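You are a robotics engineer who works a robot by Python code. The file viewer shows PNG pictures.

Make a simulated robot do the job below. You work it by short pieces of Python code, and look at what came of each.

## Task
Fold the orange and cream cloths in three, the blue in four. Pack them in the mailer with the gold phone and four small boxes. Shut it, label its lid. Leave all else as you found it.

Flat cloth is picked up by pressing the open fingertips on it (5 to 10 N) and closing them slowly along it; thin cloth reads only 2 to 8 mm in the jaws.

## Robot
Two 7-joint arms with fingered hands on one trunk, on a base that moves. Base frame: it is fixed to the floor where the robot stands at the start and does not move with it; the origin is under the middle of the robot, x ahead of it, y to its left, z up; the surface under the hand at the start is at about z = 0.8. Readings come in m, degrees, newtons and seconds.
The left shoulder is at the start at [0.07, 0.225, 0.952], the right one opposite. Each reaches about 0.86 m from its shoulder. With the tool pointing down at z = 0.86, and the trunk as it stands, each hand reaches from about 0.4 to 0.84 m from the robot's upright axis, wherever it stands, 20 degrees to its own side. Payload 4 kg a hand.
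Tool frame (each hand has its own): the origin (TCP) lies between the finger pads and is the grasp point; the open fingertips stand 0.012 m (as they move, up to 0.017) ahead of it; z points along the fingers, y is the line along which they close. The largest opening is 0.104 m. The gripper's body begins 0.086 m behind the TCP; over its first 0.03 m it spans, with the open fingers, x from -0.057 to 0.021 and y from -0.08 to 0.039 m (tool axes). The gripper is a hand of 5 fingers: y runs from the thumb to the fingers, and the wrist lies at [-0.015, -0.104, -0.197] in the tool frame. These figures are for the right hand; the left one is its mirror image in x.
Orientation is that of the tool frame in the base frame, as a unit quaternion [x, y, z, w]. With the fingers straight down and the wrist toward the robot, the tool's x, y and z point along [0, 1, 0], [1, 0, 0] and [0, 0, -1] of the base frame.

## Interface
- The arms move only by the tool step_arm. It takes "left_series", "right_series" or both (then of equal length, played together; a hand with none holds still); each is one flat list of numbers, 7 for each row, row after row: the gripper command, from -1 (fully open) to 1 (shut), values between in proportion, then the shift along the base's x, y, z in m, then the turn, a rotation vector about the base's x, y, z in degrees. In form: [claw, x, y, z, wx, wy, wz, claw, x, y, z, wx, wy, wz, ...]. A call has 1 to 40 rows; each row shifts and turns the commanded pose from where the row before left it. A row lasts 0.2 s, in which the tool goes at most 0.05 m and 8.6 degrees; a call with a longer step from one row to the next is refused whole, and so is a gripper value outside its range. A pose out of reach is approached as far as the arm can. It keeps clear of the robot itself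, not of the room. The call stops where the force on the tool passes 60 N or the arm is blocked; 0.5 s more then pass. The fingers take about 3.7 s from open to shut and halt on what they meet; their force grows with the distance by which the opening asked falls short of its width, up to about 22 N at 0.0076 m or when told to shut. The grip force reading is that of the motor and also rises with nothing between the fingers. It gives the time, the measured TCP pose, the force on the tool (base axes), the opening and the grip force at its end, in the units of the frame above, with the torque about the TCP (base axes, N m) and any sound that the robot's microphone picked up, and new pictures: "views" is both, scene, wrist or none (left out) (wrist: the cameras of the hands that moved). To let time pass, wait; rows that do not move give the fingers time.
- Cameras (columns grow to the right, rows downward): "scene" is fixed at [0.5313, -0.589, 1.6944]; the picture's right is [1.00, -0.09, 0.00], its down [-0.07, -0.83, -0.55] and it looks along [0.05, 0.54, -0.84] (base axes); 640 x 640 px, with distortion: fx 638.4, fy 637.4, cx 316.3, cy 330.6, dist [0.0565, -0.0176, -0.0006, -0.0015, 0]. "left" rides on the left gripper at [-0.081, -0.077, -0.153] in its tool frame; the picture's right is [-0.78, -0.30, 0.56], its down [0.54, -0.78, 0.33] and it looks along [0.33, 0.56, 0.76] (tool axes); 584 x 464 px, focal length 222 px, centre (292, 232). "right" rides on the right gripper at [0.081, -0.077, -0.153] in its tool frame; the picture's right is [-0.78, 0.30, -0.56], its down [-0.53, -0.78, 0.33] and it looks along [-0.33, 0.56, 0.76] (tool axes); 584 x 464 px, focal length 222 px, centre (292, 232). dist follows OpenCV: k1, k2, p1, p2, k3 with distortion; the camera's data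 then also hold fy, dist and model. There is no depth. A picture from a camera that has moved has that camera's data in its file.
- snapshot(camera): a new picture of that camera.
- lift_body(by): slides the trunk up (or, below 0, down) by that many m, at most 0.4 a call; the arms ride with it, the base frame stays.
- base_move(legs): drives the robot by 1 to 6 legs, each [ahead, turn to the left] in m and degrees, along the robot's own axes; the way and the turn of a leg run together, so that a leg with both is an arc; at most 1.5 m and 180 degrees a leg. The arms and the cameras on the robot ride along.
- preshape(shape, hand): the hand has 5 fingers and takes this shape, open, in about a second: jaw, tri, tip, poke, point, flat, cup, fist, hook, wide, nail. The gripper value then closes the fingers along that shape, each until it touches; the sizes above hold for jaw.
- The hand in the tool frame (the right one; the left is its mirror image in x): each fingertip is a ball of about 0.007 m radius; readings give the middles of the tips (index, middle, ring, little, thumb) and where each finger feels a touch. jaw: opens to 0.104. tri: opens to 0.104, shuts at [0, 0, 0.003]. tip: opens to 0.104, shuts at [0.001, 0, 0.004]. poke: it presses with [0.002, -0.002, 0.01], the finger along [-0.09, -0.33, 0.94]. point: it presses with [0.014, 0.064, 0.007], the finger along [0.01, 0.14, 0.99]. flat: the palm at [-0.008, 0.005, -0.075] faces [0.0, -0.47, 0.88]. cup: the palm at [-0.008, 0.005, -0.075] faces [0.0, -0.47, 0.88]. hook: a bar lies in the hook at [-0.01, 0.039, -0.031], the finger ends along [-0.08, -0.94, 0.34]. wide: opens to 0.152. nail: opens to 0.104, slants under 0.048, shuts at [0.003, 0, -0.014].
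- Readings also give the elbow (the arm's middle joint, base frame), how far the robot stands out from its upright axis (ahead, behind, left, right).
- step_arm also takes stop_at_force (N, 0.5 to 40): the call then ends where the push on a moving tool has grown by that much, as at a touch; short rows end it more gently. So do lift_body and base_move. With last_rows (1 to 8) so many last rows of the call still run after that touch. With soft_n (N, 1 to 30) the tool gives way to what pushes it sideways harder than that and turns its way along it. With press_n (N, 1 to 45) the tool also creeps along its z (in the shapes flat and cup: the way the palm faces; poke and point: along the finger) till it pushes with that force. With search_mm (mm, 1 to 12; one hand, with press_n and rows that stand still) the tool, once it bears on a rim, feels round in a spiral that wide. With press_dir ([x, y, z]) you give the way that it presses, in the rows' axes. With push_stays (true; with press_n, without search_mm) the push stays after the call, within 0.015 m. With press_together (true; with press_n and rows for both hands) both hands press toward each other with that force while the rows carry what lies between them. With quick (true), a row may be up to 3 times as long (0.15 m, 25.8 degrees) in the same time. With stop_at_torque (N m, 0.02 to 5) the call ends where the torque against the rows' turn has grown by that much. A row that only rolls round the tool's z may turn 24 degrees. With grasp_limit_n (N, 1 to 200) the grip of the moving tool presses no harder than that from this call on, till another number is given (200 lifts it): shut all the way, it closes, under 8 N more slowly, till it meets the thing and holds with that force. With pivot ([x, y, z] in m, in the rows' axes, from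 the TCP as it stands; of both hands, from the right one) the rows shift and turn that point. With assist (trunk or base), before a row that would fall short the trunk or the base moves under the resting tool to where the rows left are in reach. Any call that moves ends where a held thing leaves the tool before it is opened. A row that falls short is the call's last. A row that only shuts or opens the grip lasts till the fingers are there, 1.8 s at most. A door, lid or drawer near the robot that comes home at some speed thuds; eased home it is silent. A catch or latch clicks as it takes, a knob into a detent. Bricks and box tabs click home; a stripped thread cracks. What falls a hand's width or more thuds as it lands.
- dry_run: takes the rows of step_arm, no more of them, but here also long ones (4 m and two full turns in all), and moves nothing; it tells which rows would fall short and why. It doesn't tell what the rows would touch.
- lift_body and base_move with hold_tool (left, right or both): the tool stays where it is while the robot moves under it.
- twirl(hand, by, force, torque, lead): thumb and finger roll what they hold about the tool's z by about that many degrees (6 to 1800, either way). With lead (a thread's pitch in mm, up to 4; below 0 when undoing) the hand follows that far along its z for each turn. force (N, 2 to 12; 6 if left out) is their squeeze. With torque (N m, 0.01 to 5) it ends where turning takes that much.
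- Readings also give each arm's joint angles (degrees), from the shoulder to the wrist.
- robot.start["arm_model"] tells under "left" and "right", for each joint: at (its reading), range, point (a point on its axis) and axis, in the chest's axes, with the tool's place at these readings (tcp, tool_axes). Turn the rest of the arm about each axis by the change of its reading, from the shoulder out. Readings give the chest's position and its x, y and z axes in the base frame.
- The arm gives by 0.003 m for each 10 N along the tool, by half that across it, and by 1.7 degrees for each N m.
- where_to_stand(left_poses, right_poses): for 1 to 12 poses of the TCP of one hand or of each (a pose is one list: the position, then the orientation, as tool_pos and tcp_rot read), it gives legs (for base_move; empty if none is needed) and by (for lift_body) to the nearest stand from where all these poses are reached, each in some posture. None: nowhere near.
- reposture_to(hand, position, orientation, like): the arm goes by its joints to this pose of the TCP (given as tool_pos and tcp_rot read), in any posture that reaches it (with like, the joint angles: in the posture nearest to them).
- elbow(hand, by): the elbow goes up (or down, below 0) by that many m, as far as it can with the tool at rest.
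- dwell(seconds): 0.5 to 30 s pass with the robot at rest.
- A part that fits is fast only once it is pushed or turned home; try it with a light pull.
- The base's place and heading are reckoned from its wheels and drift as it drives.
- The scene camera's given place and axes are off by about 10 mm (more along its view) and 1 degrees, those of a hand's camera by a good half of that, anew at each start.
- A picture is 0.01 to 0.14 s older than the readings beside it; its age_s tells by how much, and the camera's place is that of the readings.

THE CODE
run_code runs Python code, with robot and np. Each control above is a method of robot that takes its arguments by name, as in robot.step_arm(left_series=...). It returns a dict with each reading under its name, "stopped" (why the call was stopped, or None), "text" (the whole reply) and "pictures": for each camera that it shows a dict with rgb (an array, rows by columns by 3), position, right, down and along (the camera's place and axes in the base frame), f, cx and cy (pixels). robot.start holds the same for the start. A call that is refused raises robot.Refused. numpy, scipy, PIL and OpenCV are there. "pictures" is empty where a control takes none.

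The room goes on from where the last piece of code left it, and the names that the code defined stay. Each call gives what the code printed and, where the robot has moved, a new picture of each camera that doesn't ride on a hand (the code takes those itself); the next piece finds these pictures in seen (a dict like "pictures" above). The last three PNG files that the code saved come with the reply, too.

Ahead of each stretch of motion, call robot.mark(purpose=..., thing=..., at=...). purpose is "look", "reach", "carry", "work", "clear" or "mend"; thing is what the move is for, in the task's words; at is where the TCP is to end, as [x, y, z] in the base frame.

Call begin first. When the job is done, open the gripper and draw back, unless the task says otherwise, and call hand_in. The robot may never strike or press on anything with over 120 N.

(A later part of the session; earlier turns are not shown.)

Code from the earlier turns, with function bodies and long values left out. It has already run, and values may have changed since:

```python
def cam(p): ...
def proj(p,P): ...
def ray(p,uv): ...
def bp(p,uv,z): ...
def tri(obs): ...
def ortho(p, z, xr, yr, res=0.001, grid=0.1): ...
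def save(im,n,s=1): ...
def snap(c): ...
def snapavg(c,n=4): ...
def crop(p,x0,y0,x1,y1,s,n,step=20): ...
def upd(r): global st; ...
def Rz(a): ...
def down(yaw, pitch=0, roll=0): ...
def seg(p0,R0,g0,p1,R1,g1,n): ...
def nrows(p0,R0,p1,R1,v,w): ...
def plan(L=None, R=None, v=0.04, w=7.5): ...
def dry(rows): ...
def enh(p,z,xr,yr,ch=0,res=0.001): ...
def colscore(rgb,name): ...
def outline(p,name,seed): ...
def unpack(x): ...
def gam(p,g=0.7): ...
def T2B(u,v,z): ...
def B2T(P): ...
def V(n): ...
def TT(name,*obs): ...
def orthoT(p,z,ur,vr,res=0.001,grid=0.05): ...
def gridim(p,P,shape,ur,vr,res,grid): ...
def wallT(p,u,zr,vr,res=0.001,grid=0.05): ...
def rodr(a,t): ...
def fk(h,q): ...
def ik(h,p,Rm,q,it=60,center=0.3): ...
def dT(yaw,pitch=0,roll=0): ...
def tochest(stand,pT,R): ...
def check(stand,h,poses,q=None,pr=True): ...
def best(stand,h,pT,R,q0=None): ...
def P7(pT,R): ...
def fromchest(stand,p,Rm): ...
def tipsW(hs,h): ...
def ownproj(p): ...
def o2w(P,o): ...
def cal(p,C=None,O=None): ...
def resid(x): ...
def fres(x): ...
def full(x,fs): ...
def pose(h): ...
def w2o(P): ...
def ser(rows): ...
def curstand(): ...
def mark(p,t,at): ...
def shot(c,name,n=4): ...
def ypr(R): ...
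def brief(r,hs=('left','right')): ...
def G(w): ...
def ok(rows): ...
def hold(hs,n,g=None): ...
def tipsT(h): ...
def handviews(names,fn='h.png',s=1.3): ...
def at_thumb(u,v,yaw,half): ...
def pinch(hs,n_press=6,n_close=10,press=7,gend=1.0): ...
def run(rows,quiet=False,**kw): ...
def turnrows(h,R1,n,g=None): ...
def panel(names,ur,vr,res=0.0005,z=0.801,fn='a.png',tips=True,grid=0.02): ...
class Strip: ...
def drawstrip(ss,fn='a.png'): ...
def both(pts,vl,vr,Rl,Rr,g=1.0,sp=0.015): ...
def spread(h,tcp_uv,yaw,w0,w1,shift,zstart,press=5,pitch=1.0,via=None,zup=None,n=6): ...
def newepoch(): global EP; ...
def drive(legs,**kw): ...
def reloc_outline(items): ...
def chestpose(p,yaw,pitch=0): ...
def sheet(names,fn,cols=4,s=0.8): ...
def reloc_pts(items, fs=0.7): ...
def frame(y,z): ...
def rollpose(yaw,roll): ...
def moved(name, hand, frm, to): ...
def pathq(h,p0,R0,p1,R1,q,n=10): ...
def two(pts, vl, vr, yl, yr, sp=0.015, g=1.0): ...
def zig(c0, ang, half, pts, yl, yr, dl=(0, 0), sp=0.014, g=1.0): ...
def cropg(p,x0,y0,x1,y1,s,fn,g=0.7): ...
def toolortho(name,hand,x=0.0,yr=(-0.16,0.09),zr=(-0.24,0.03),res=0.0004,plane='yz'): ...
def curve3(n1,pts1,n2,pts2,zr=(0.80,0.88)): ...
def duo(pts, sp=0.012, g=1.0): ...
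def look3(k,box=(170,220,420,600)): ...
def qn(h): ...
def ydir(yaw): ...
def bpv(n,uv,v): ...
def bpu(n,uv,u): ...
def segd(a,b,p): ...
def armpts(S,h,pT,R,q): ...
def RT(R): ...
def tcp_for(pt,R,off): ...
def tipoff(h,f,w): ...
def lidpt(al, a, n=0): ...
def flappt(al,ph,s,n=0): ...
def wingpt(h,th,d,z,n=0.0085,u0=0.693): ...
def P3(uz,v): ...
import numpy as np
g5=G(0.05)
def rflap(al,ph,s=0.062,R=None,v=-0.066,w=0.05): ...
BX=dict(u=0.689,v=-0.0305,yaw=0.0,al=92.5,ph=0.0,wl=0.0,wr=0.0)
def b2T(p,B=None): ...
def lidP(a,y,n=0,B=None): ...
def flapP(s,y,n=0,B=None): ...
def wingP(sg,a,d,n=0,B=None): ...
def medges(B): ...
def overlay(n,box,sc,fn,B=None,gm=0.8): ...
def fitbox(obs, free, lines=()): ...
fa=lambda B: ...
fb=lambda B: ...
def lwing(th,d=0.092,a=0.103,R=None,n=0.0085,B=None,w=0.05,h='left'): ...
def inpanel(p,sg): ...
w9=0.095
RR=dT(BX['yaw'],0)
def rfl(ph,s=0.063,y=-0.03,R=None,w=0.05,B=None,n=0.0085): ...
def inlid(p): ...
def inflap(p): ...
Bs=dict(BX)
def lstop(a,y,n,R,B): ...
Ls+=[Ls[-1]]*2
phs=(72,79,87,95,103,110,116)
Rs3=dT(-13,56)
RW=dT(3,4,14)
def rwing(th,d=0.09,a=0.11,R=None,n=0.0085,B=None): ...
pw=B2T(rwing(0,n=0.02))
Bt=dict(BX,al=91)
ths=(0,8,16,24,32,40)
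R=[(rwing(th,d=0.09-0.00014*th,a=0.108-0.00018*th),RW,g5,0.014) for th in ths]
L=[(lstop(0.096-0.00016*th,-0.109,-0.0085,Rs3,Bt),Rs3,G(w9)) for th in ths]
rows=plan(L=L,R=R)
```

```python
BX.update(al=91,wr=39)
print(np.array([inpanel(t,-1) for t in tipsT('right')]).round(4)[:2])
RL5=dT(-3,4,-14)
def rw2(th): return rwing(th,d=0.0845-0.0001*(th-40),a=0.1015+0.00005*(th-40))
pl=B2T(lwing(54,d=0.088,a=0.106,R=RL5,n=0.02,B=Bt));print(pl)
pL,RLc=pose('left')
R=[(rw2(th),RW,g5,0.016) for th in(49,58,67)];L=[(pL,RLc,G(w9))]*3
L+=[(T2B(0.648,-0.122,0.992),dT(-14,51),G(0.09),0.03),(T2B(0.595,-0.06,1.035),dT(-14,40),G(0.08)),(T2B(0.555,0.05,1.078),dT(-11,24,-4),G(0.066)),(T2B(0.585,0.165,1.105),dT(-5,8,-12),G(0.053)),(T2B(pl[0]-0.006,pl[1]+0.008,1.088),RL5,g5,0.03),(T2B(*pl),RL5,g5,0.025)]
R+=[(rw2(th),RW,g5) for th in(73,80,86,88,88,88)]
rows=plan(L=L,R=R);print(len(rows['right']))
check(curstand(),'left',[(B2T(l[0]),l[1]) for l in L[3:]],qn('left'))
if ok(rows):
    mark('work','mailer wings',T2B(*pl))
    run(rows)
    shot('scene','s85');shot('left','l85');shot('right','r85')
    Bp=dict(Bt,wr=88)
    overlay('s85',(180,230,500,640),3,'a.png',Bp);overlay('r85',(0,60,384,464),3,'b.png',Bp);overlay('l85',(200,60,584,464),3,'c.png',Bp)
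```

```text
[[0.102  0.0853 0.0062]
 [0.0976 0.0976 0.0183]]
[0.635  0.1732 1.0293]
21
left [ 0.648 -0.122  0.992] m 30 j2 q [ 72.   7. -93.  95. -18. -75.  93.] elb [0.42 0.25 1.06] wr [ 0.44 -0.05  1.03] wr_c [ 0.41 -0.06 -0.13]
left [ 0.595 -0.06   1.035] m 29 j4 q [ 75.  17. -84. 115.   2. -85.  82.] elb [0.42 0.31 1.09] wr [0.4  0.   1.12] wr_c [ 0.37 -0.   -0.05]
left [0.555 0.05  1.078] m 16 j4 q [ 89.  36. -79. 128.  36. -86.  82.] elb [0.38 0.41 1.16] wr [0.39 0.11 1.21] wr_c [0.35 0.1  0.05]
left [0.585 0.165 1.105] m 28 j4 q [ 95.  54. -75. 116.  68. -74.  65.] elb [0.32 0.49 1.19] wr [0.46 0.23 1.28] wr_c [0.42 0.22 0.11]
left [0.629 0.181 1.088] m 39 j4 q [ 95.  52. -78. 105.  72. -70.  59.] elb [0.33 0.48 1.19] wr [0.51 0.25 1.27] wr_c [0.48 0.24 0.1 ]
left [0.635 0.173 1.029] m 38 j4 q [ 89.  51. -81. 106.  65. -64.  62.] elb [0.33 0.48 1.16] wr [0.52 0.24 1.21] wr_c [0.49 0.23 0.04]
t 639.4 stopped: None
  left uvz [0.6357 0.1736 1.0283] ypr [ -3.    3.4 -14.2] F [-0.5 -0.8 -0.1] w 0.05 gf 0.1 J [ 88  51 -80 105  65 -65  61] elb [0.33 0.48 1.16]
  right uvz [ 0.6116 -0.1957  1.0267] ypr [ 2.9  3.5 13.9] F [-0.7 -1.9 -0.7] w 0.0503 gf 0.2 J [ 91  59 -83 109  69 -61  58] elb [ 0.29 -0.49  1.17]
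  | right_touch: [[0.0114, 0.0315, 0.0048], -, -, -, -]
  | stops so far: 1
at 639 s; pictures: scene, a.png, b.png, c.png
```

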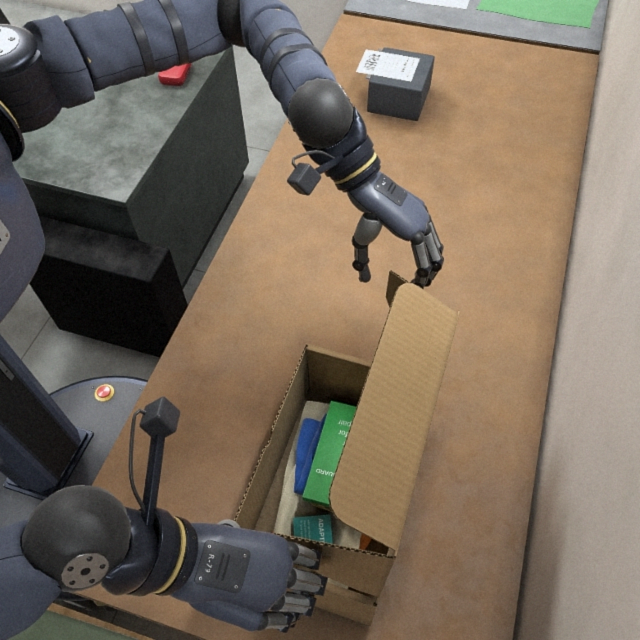

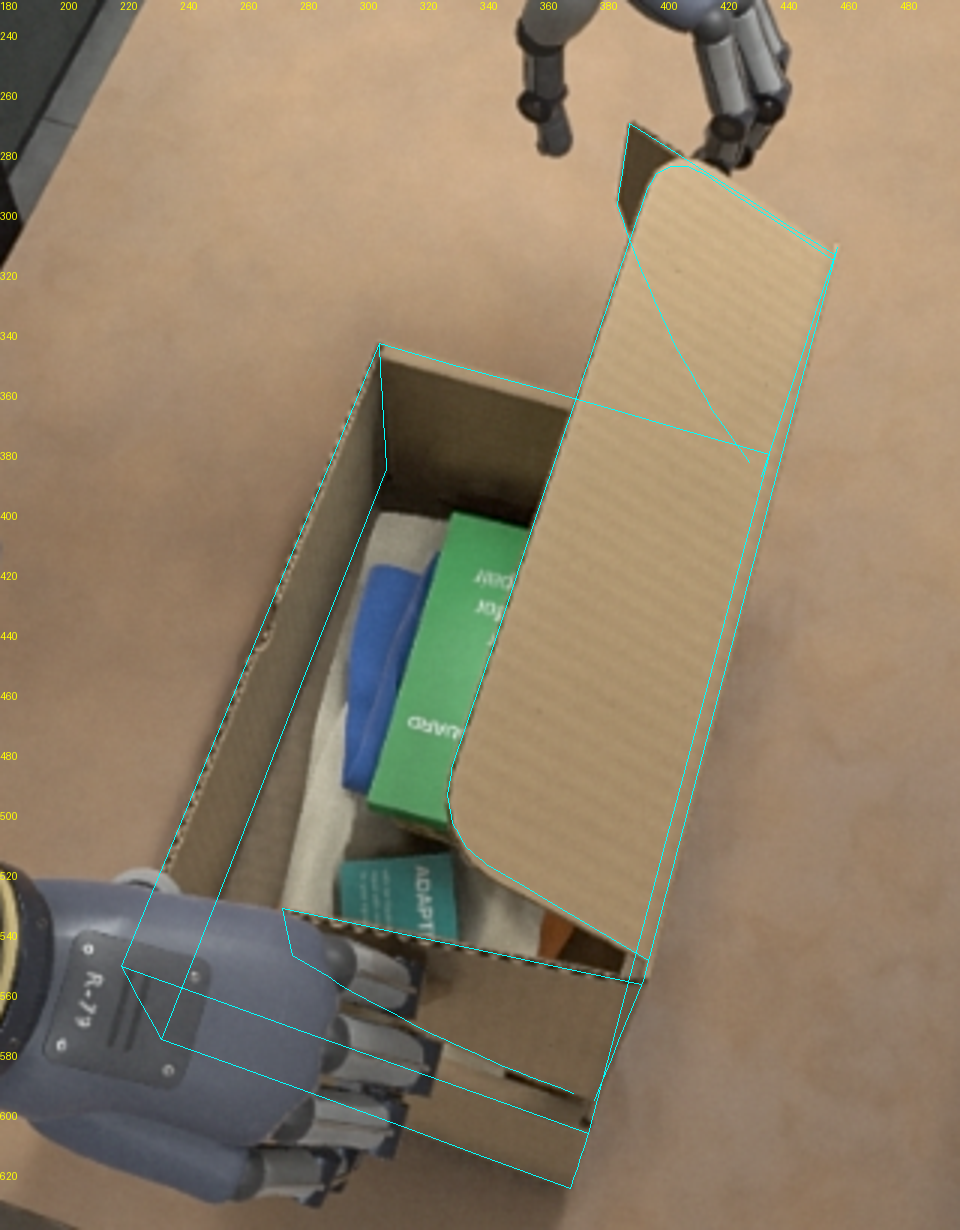

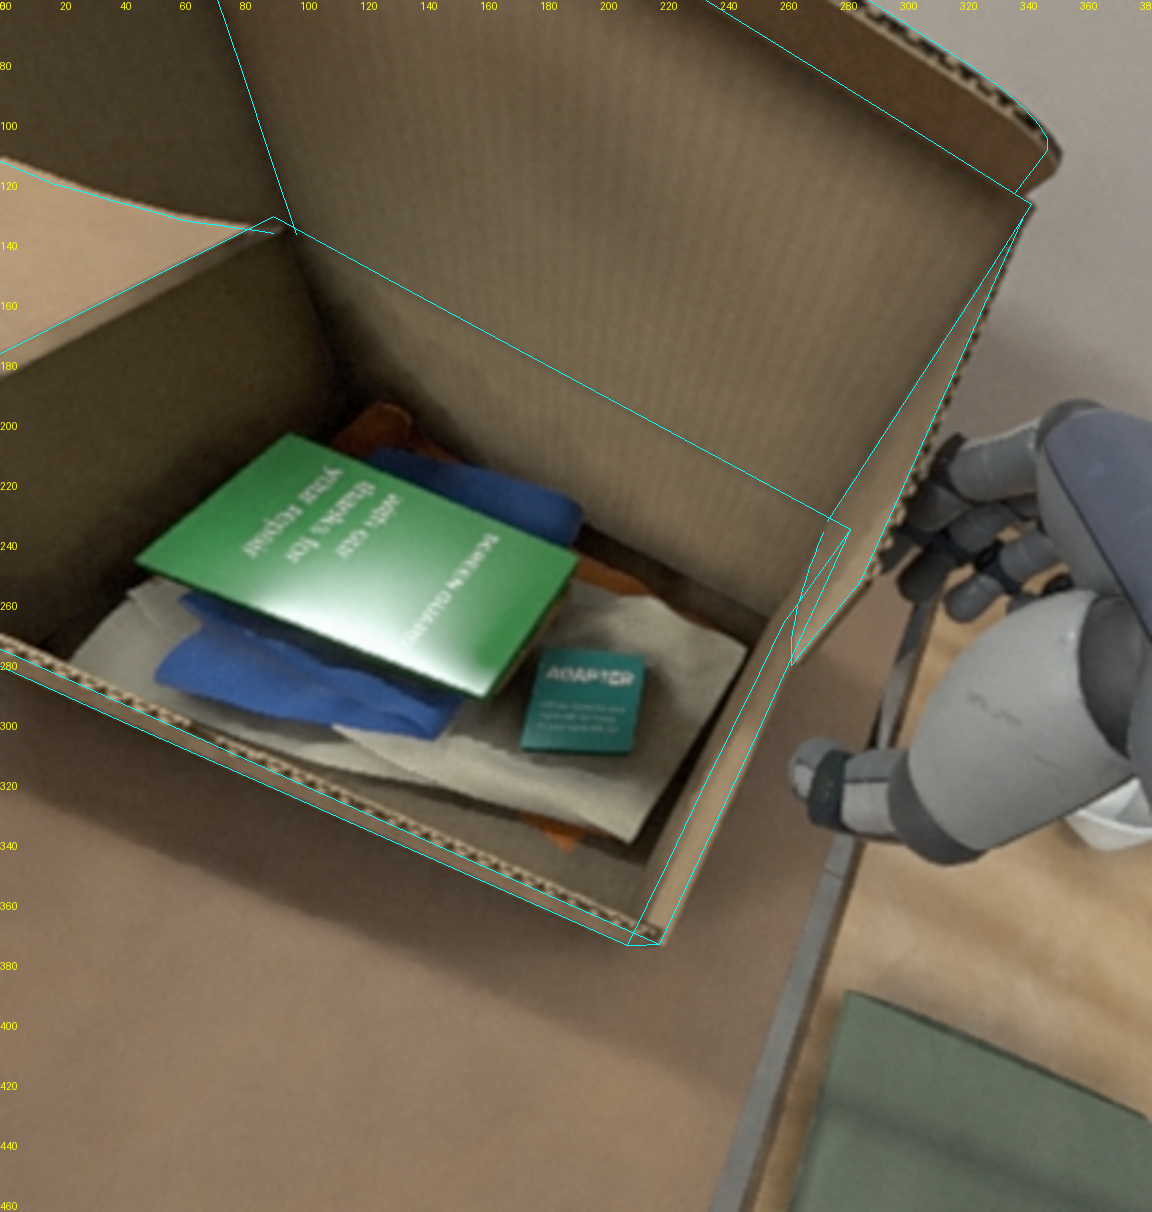

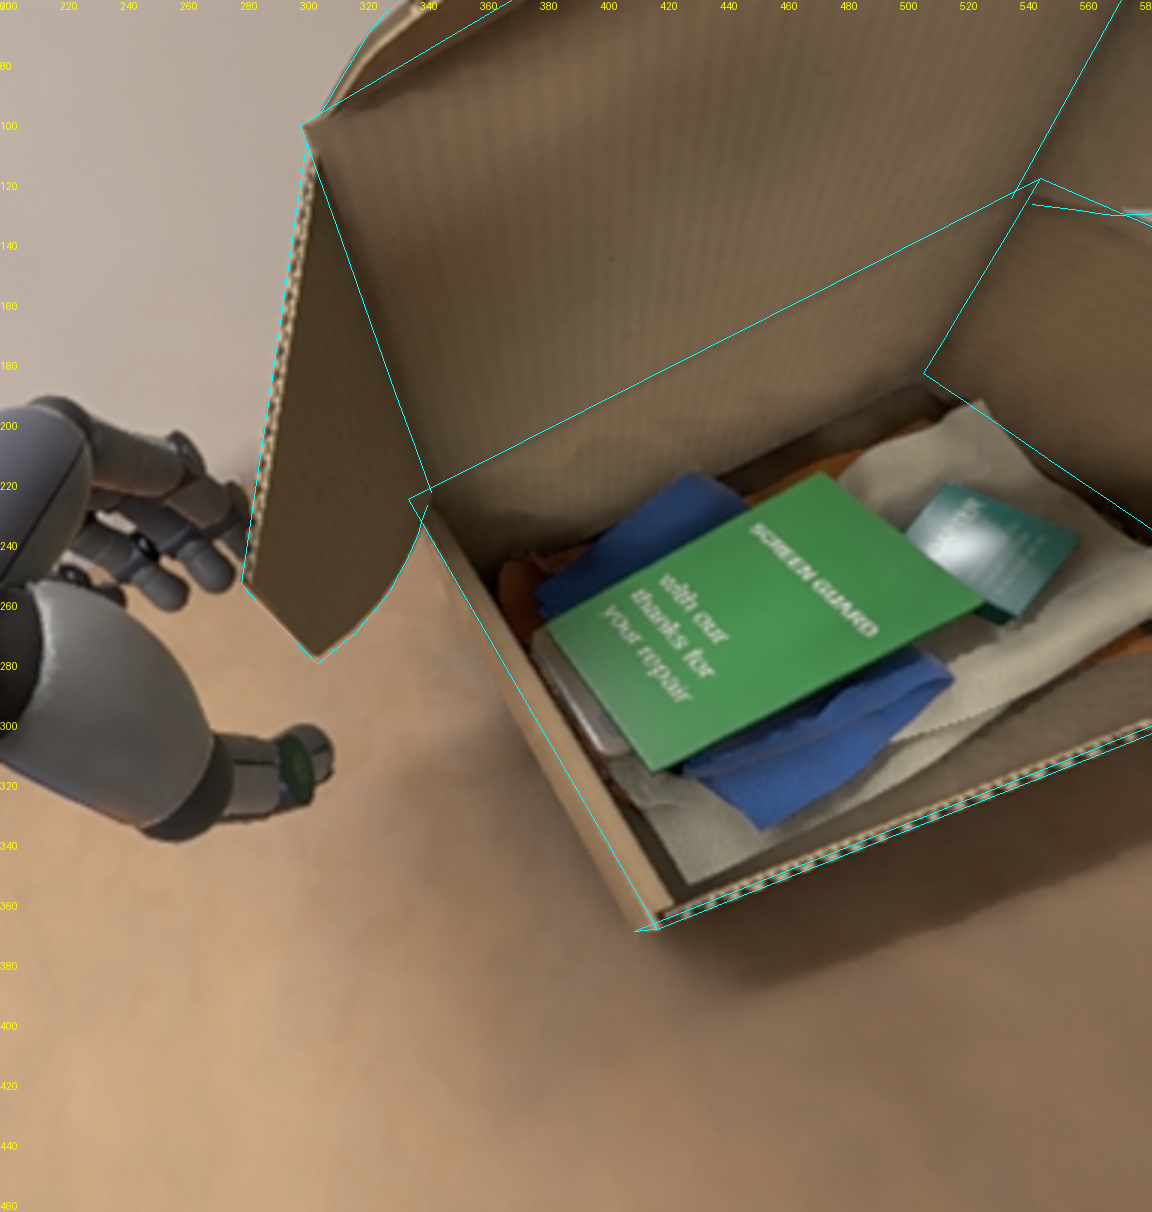

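```python
BX.update(al=91,wr=87,wl=54)
print(np.array([inpanel(t,-1) for t in tipsT('right')]).round(4)[:2])
def wpose(h,al,th,d,a,pt):
    R=dT(-3,pt,-14) if h=='left' else dT(3,pt,14)
    return (lwing(th,d,a,R,0.0078,dict(BX,al=al),0.05,h),R,g5,0.016)
L=[wpose('left',91,th,0.088-0.00011*(th-54),0.106,4) for th in(58,68,78,88,98)]
R=[wpose('right',91,th,0.0797-0.0001*(th-88),0.104,4) for th in(88,88,90,94,98)]
for al in(86,80,74,68):
    pt=4-(91-al)*0.15
    L.append(wpose('left',al,99,0.083,0.106,pt));R.append(wpose('right',al,99,0.0786,0.104,pt))
rows=plan(L=L,R=R);print(len(rows['right']))
if ok(rows):
    mark('work','mailer lid',L[-1][0])
    run(rows)
    shot('scene','s86');shot('left','l86');shot('right','r86')
    Bp=dict(BX,wr=99,wl=99,al=68)
    overlay('s86',(180,230,500,640),3,'a.png',Bp);overlay('r86',(0,60,384,464),3,'b.png',Bp);overlay('l86',(200,60,584,464),3,'c.png',Bp)
```

```text
[[0.1028 0.0792 0.0075]
 [0.0986 0.0787 0.0242]]
10
t 641.9 stopped: None
  left uvz [0.575  0.1018 0.9913] ypr [ -2.7   0.8 -13.6] F [ 0.5 -1.3  0.2] w 0.0496 gf 0.0 J [ 86  45 -82 116  57 -71  77] elb [0.35 0.45 1.15]
  right uvz [ 0.577  -0.1787  0.9915] ypr [ 3.1  1.  14.3] F [ 0.5 -2.2  1.3] w 0.05 gf 0.0 J [ 88  60 -86 116  66 -60  63] elb [ 0.28 -0.49  1.16]
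  | left_touch: [[-0.0131, 0.0331, 0.004], -, -, -, -]
  | right_touch: [[0.0141, 0.0415, -0.0089], -, -, -, -]
  | stops so far: 1
at 642 s; pictures: scene, a.png, b.png, c.png
```

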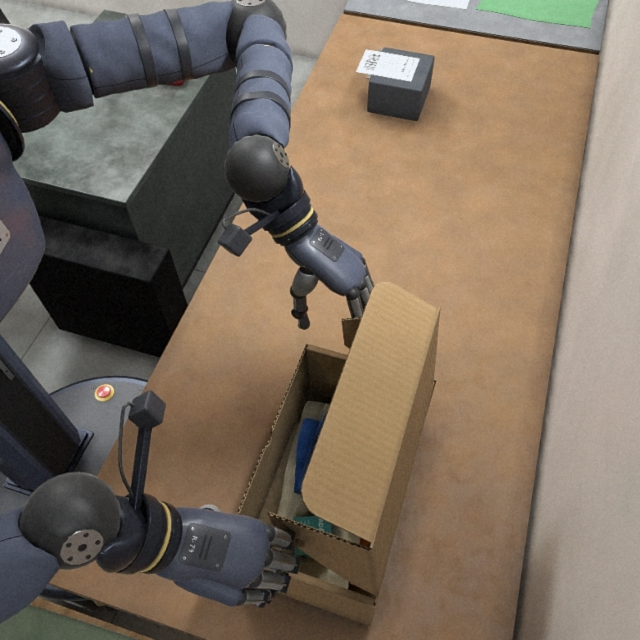

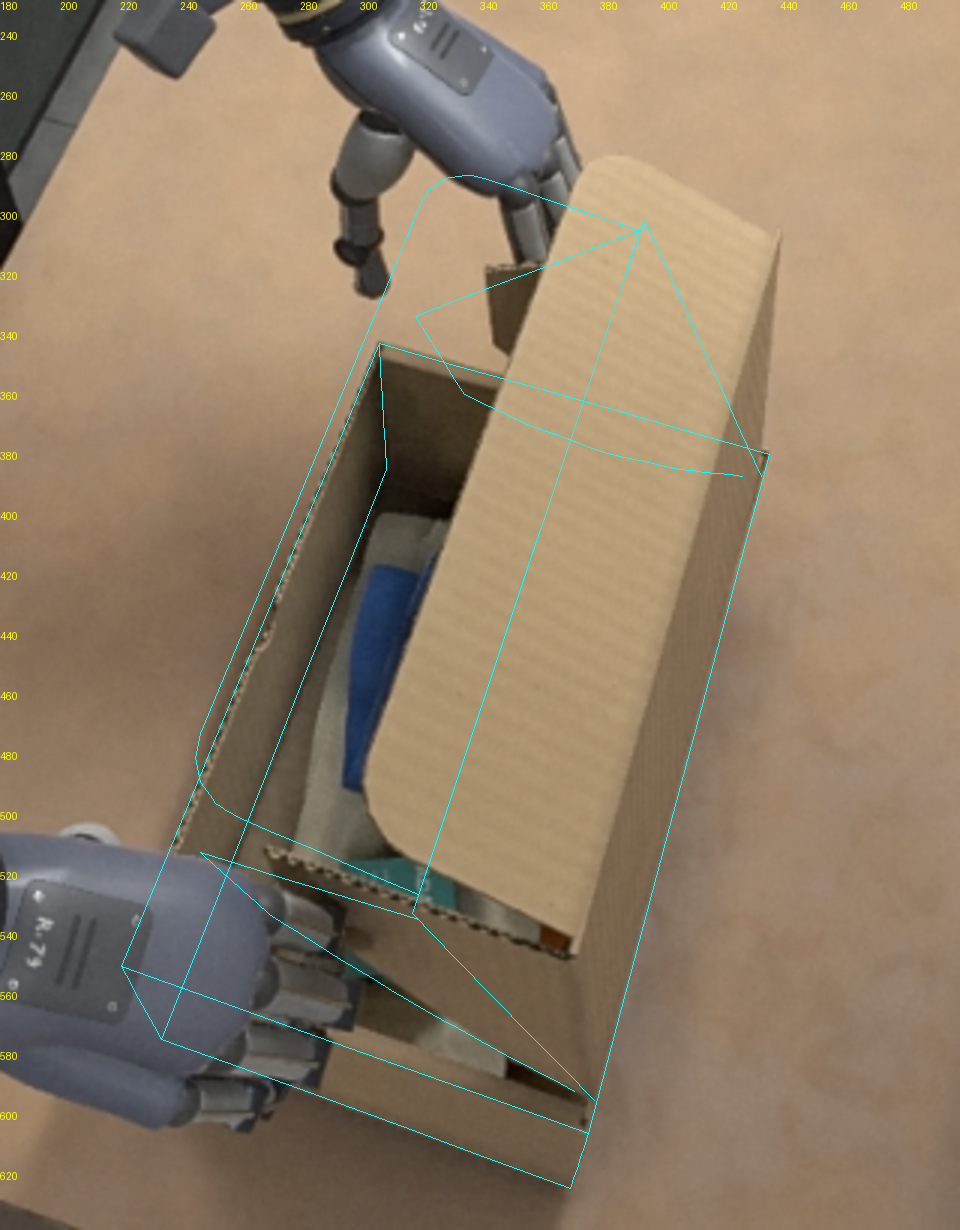

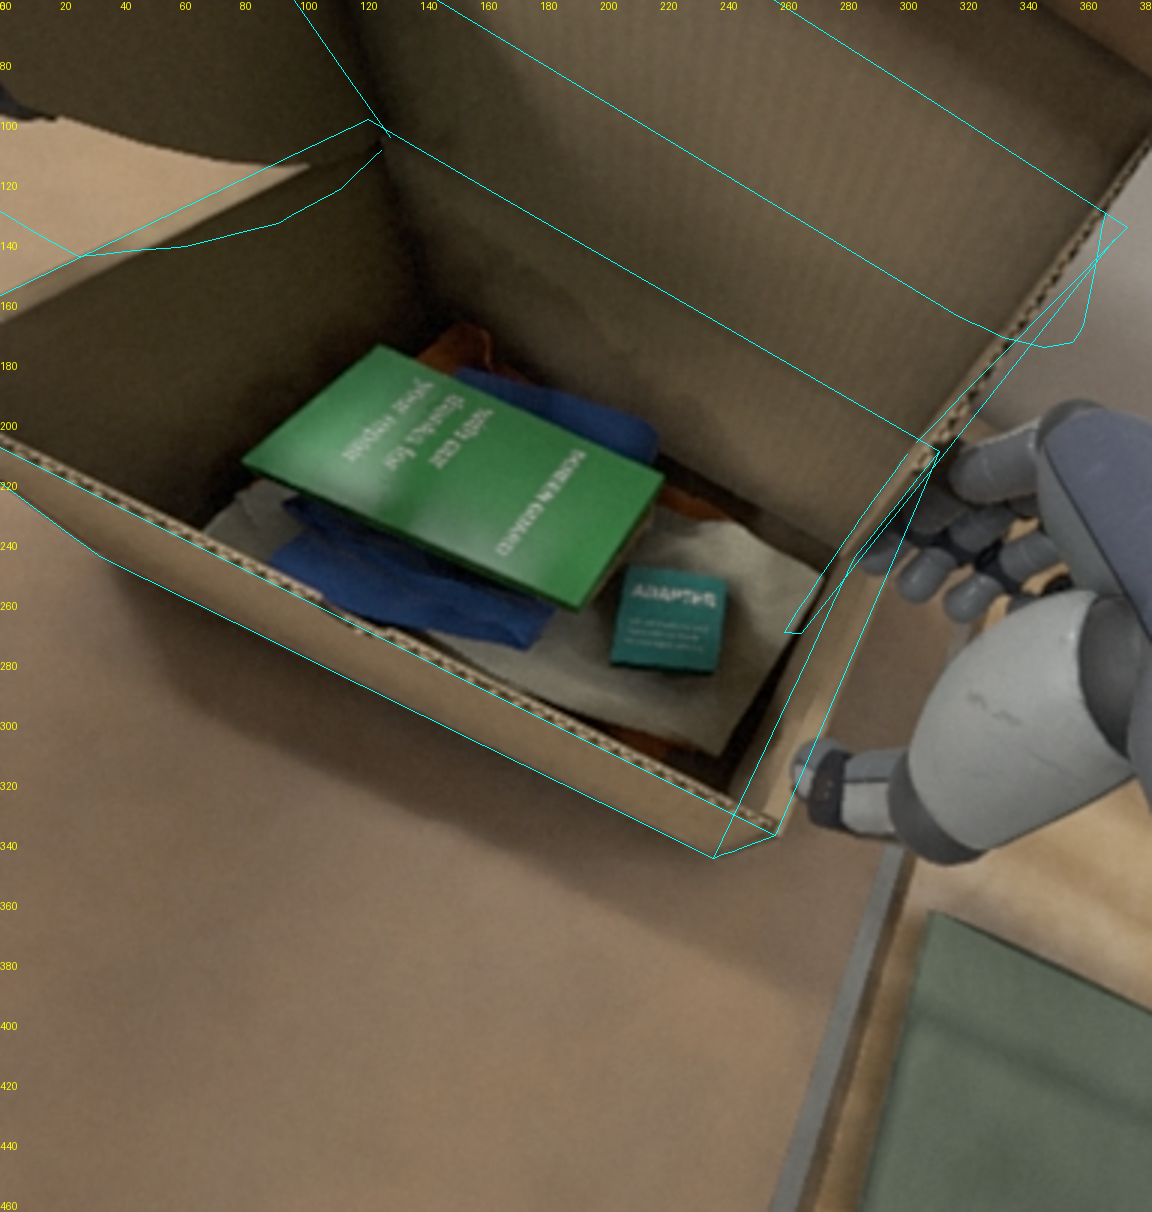

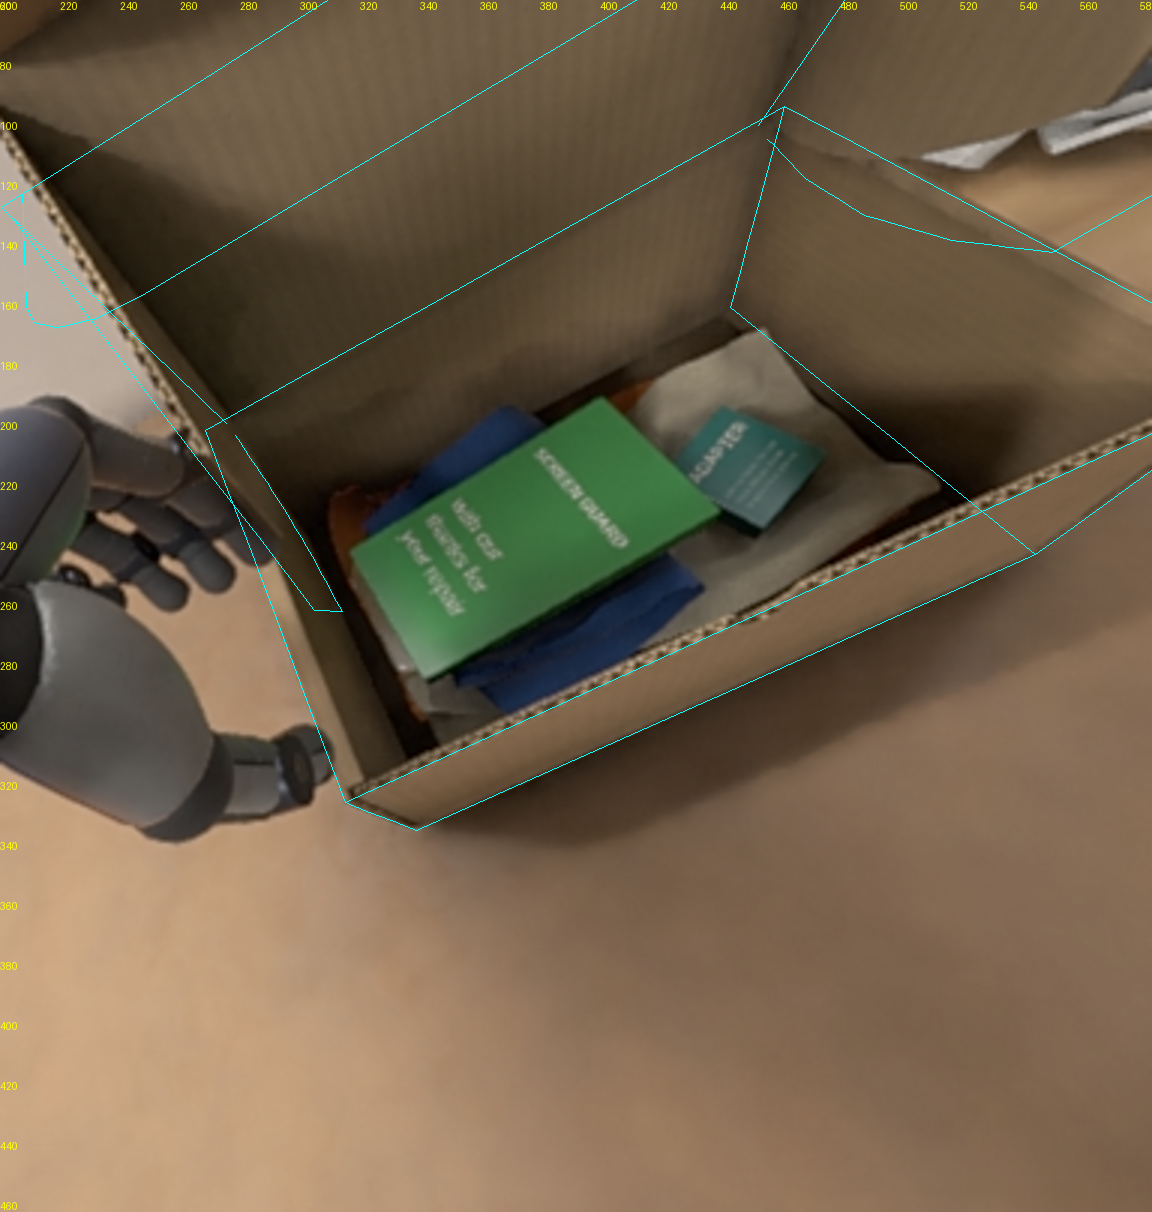

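```python
BX.update(al=84,wl=97,wr=97)
fitbox([('s86','cL',(437,305)),('s86','cR',(369,547)),('s86','wLt',(339,316.5)),('s86','wLb',(341.5,342)),('s86','wRt',(266,511.5)),('r86','FR',(257,334)),('l86','FL',(313,324)),('l86','wLt',(264,207)),('l86','wLb',(291,237)),('r86','wLb',(22,97))],['u','v','yaw','al','ph','wl','wr'],
 [('s86',fa,fb,(355,325)),('s86',fa,fb,(305,467))])
for h,sg in(('left',1),('right',-1)): print(np.array([inpanel(t,sg) for t in tipsT(h)]).round(4))
overlay('s86',(180,230,500,640),3,'a.png');overlay('r86',(0,0,420,400),3,'b.png');overlay('l86',(160,0,584,400),3,'c.png')
```

```text
{'u': 0.7245, 'v': -0.0393, 'yaw': -1.0431, 'al': 83.5757, 'ph': 64.1852, 'wl': 97.0867, 'wr': 97.6503} res [ 3.6  2.   1.1  0.1  4.5  4.3  6.   5.2  3.1  0.6 -0.2  1.5 -1.5  0.6  1.4  4.9  0.7  2.4 -8.8  0.5  1.8 -1.2]
[[0.0804 0.1115 0.0059]
 [0.0767 0.1097 0.0235]
 [0.076  0.106  0.0402]
 [0.0831 0.101  0.0579]
 [0.0867 0.1743 0.0231]]
[[0.0799 0.1047 0.0096]
 [0.0754 0.1016 0.0266]
 [0.0764 0.0985 0.043 ]
 [0.0828 0.0915 0.0582]
 [0.0854 0.1666 0.029 ]]
at 642 s; pictures: a.png, b.png, c.png
```

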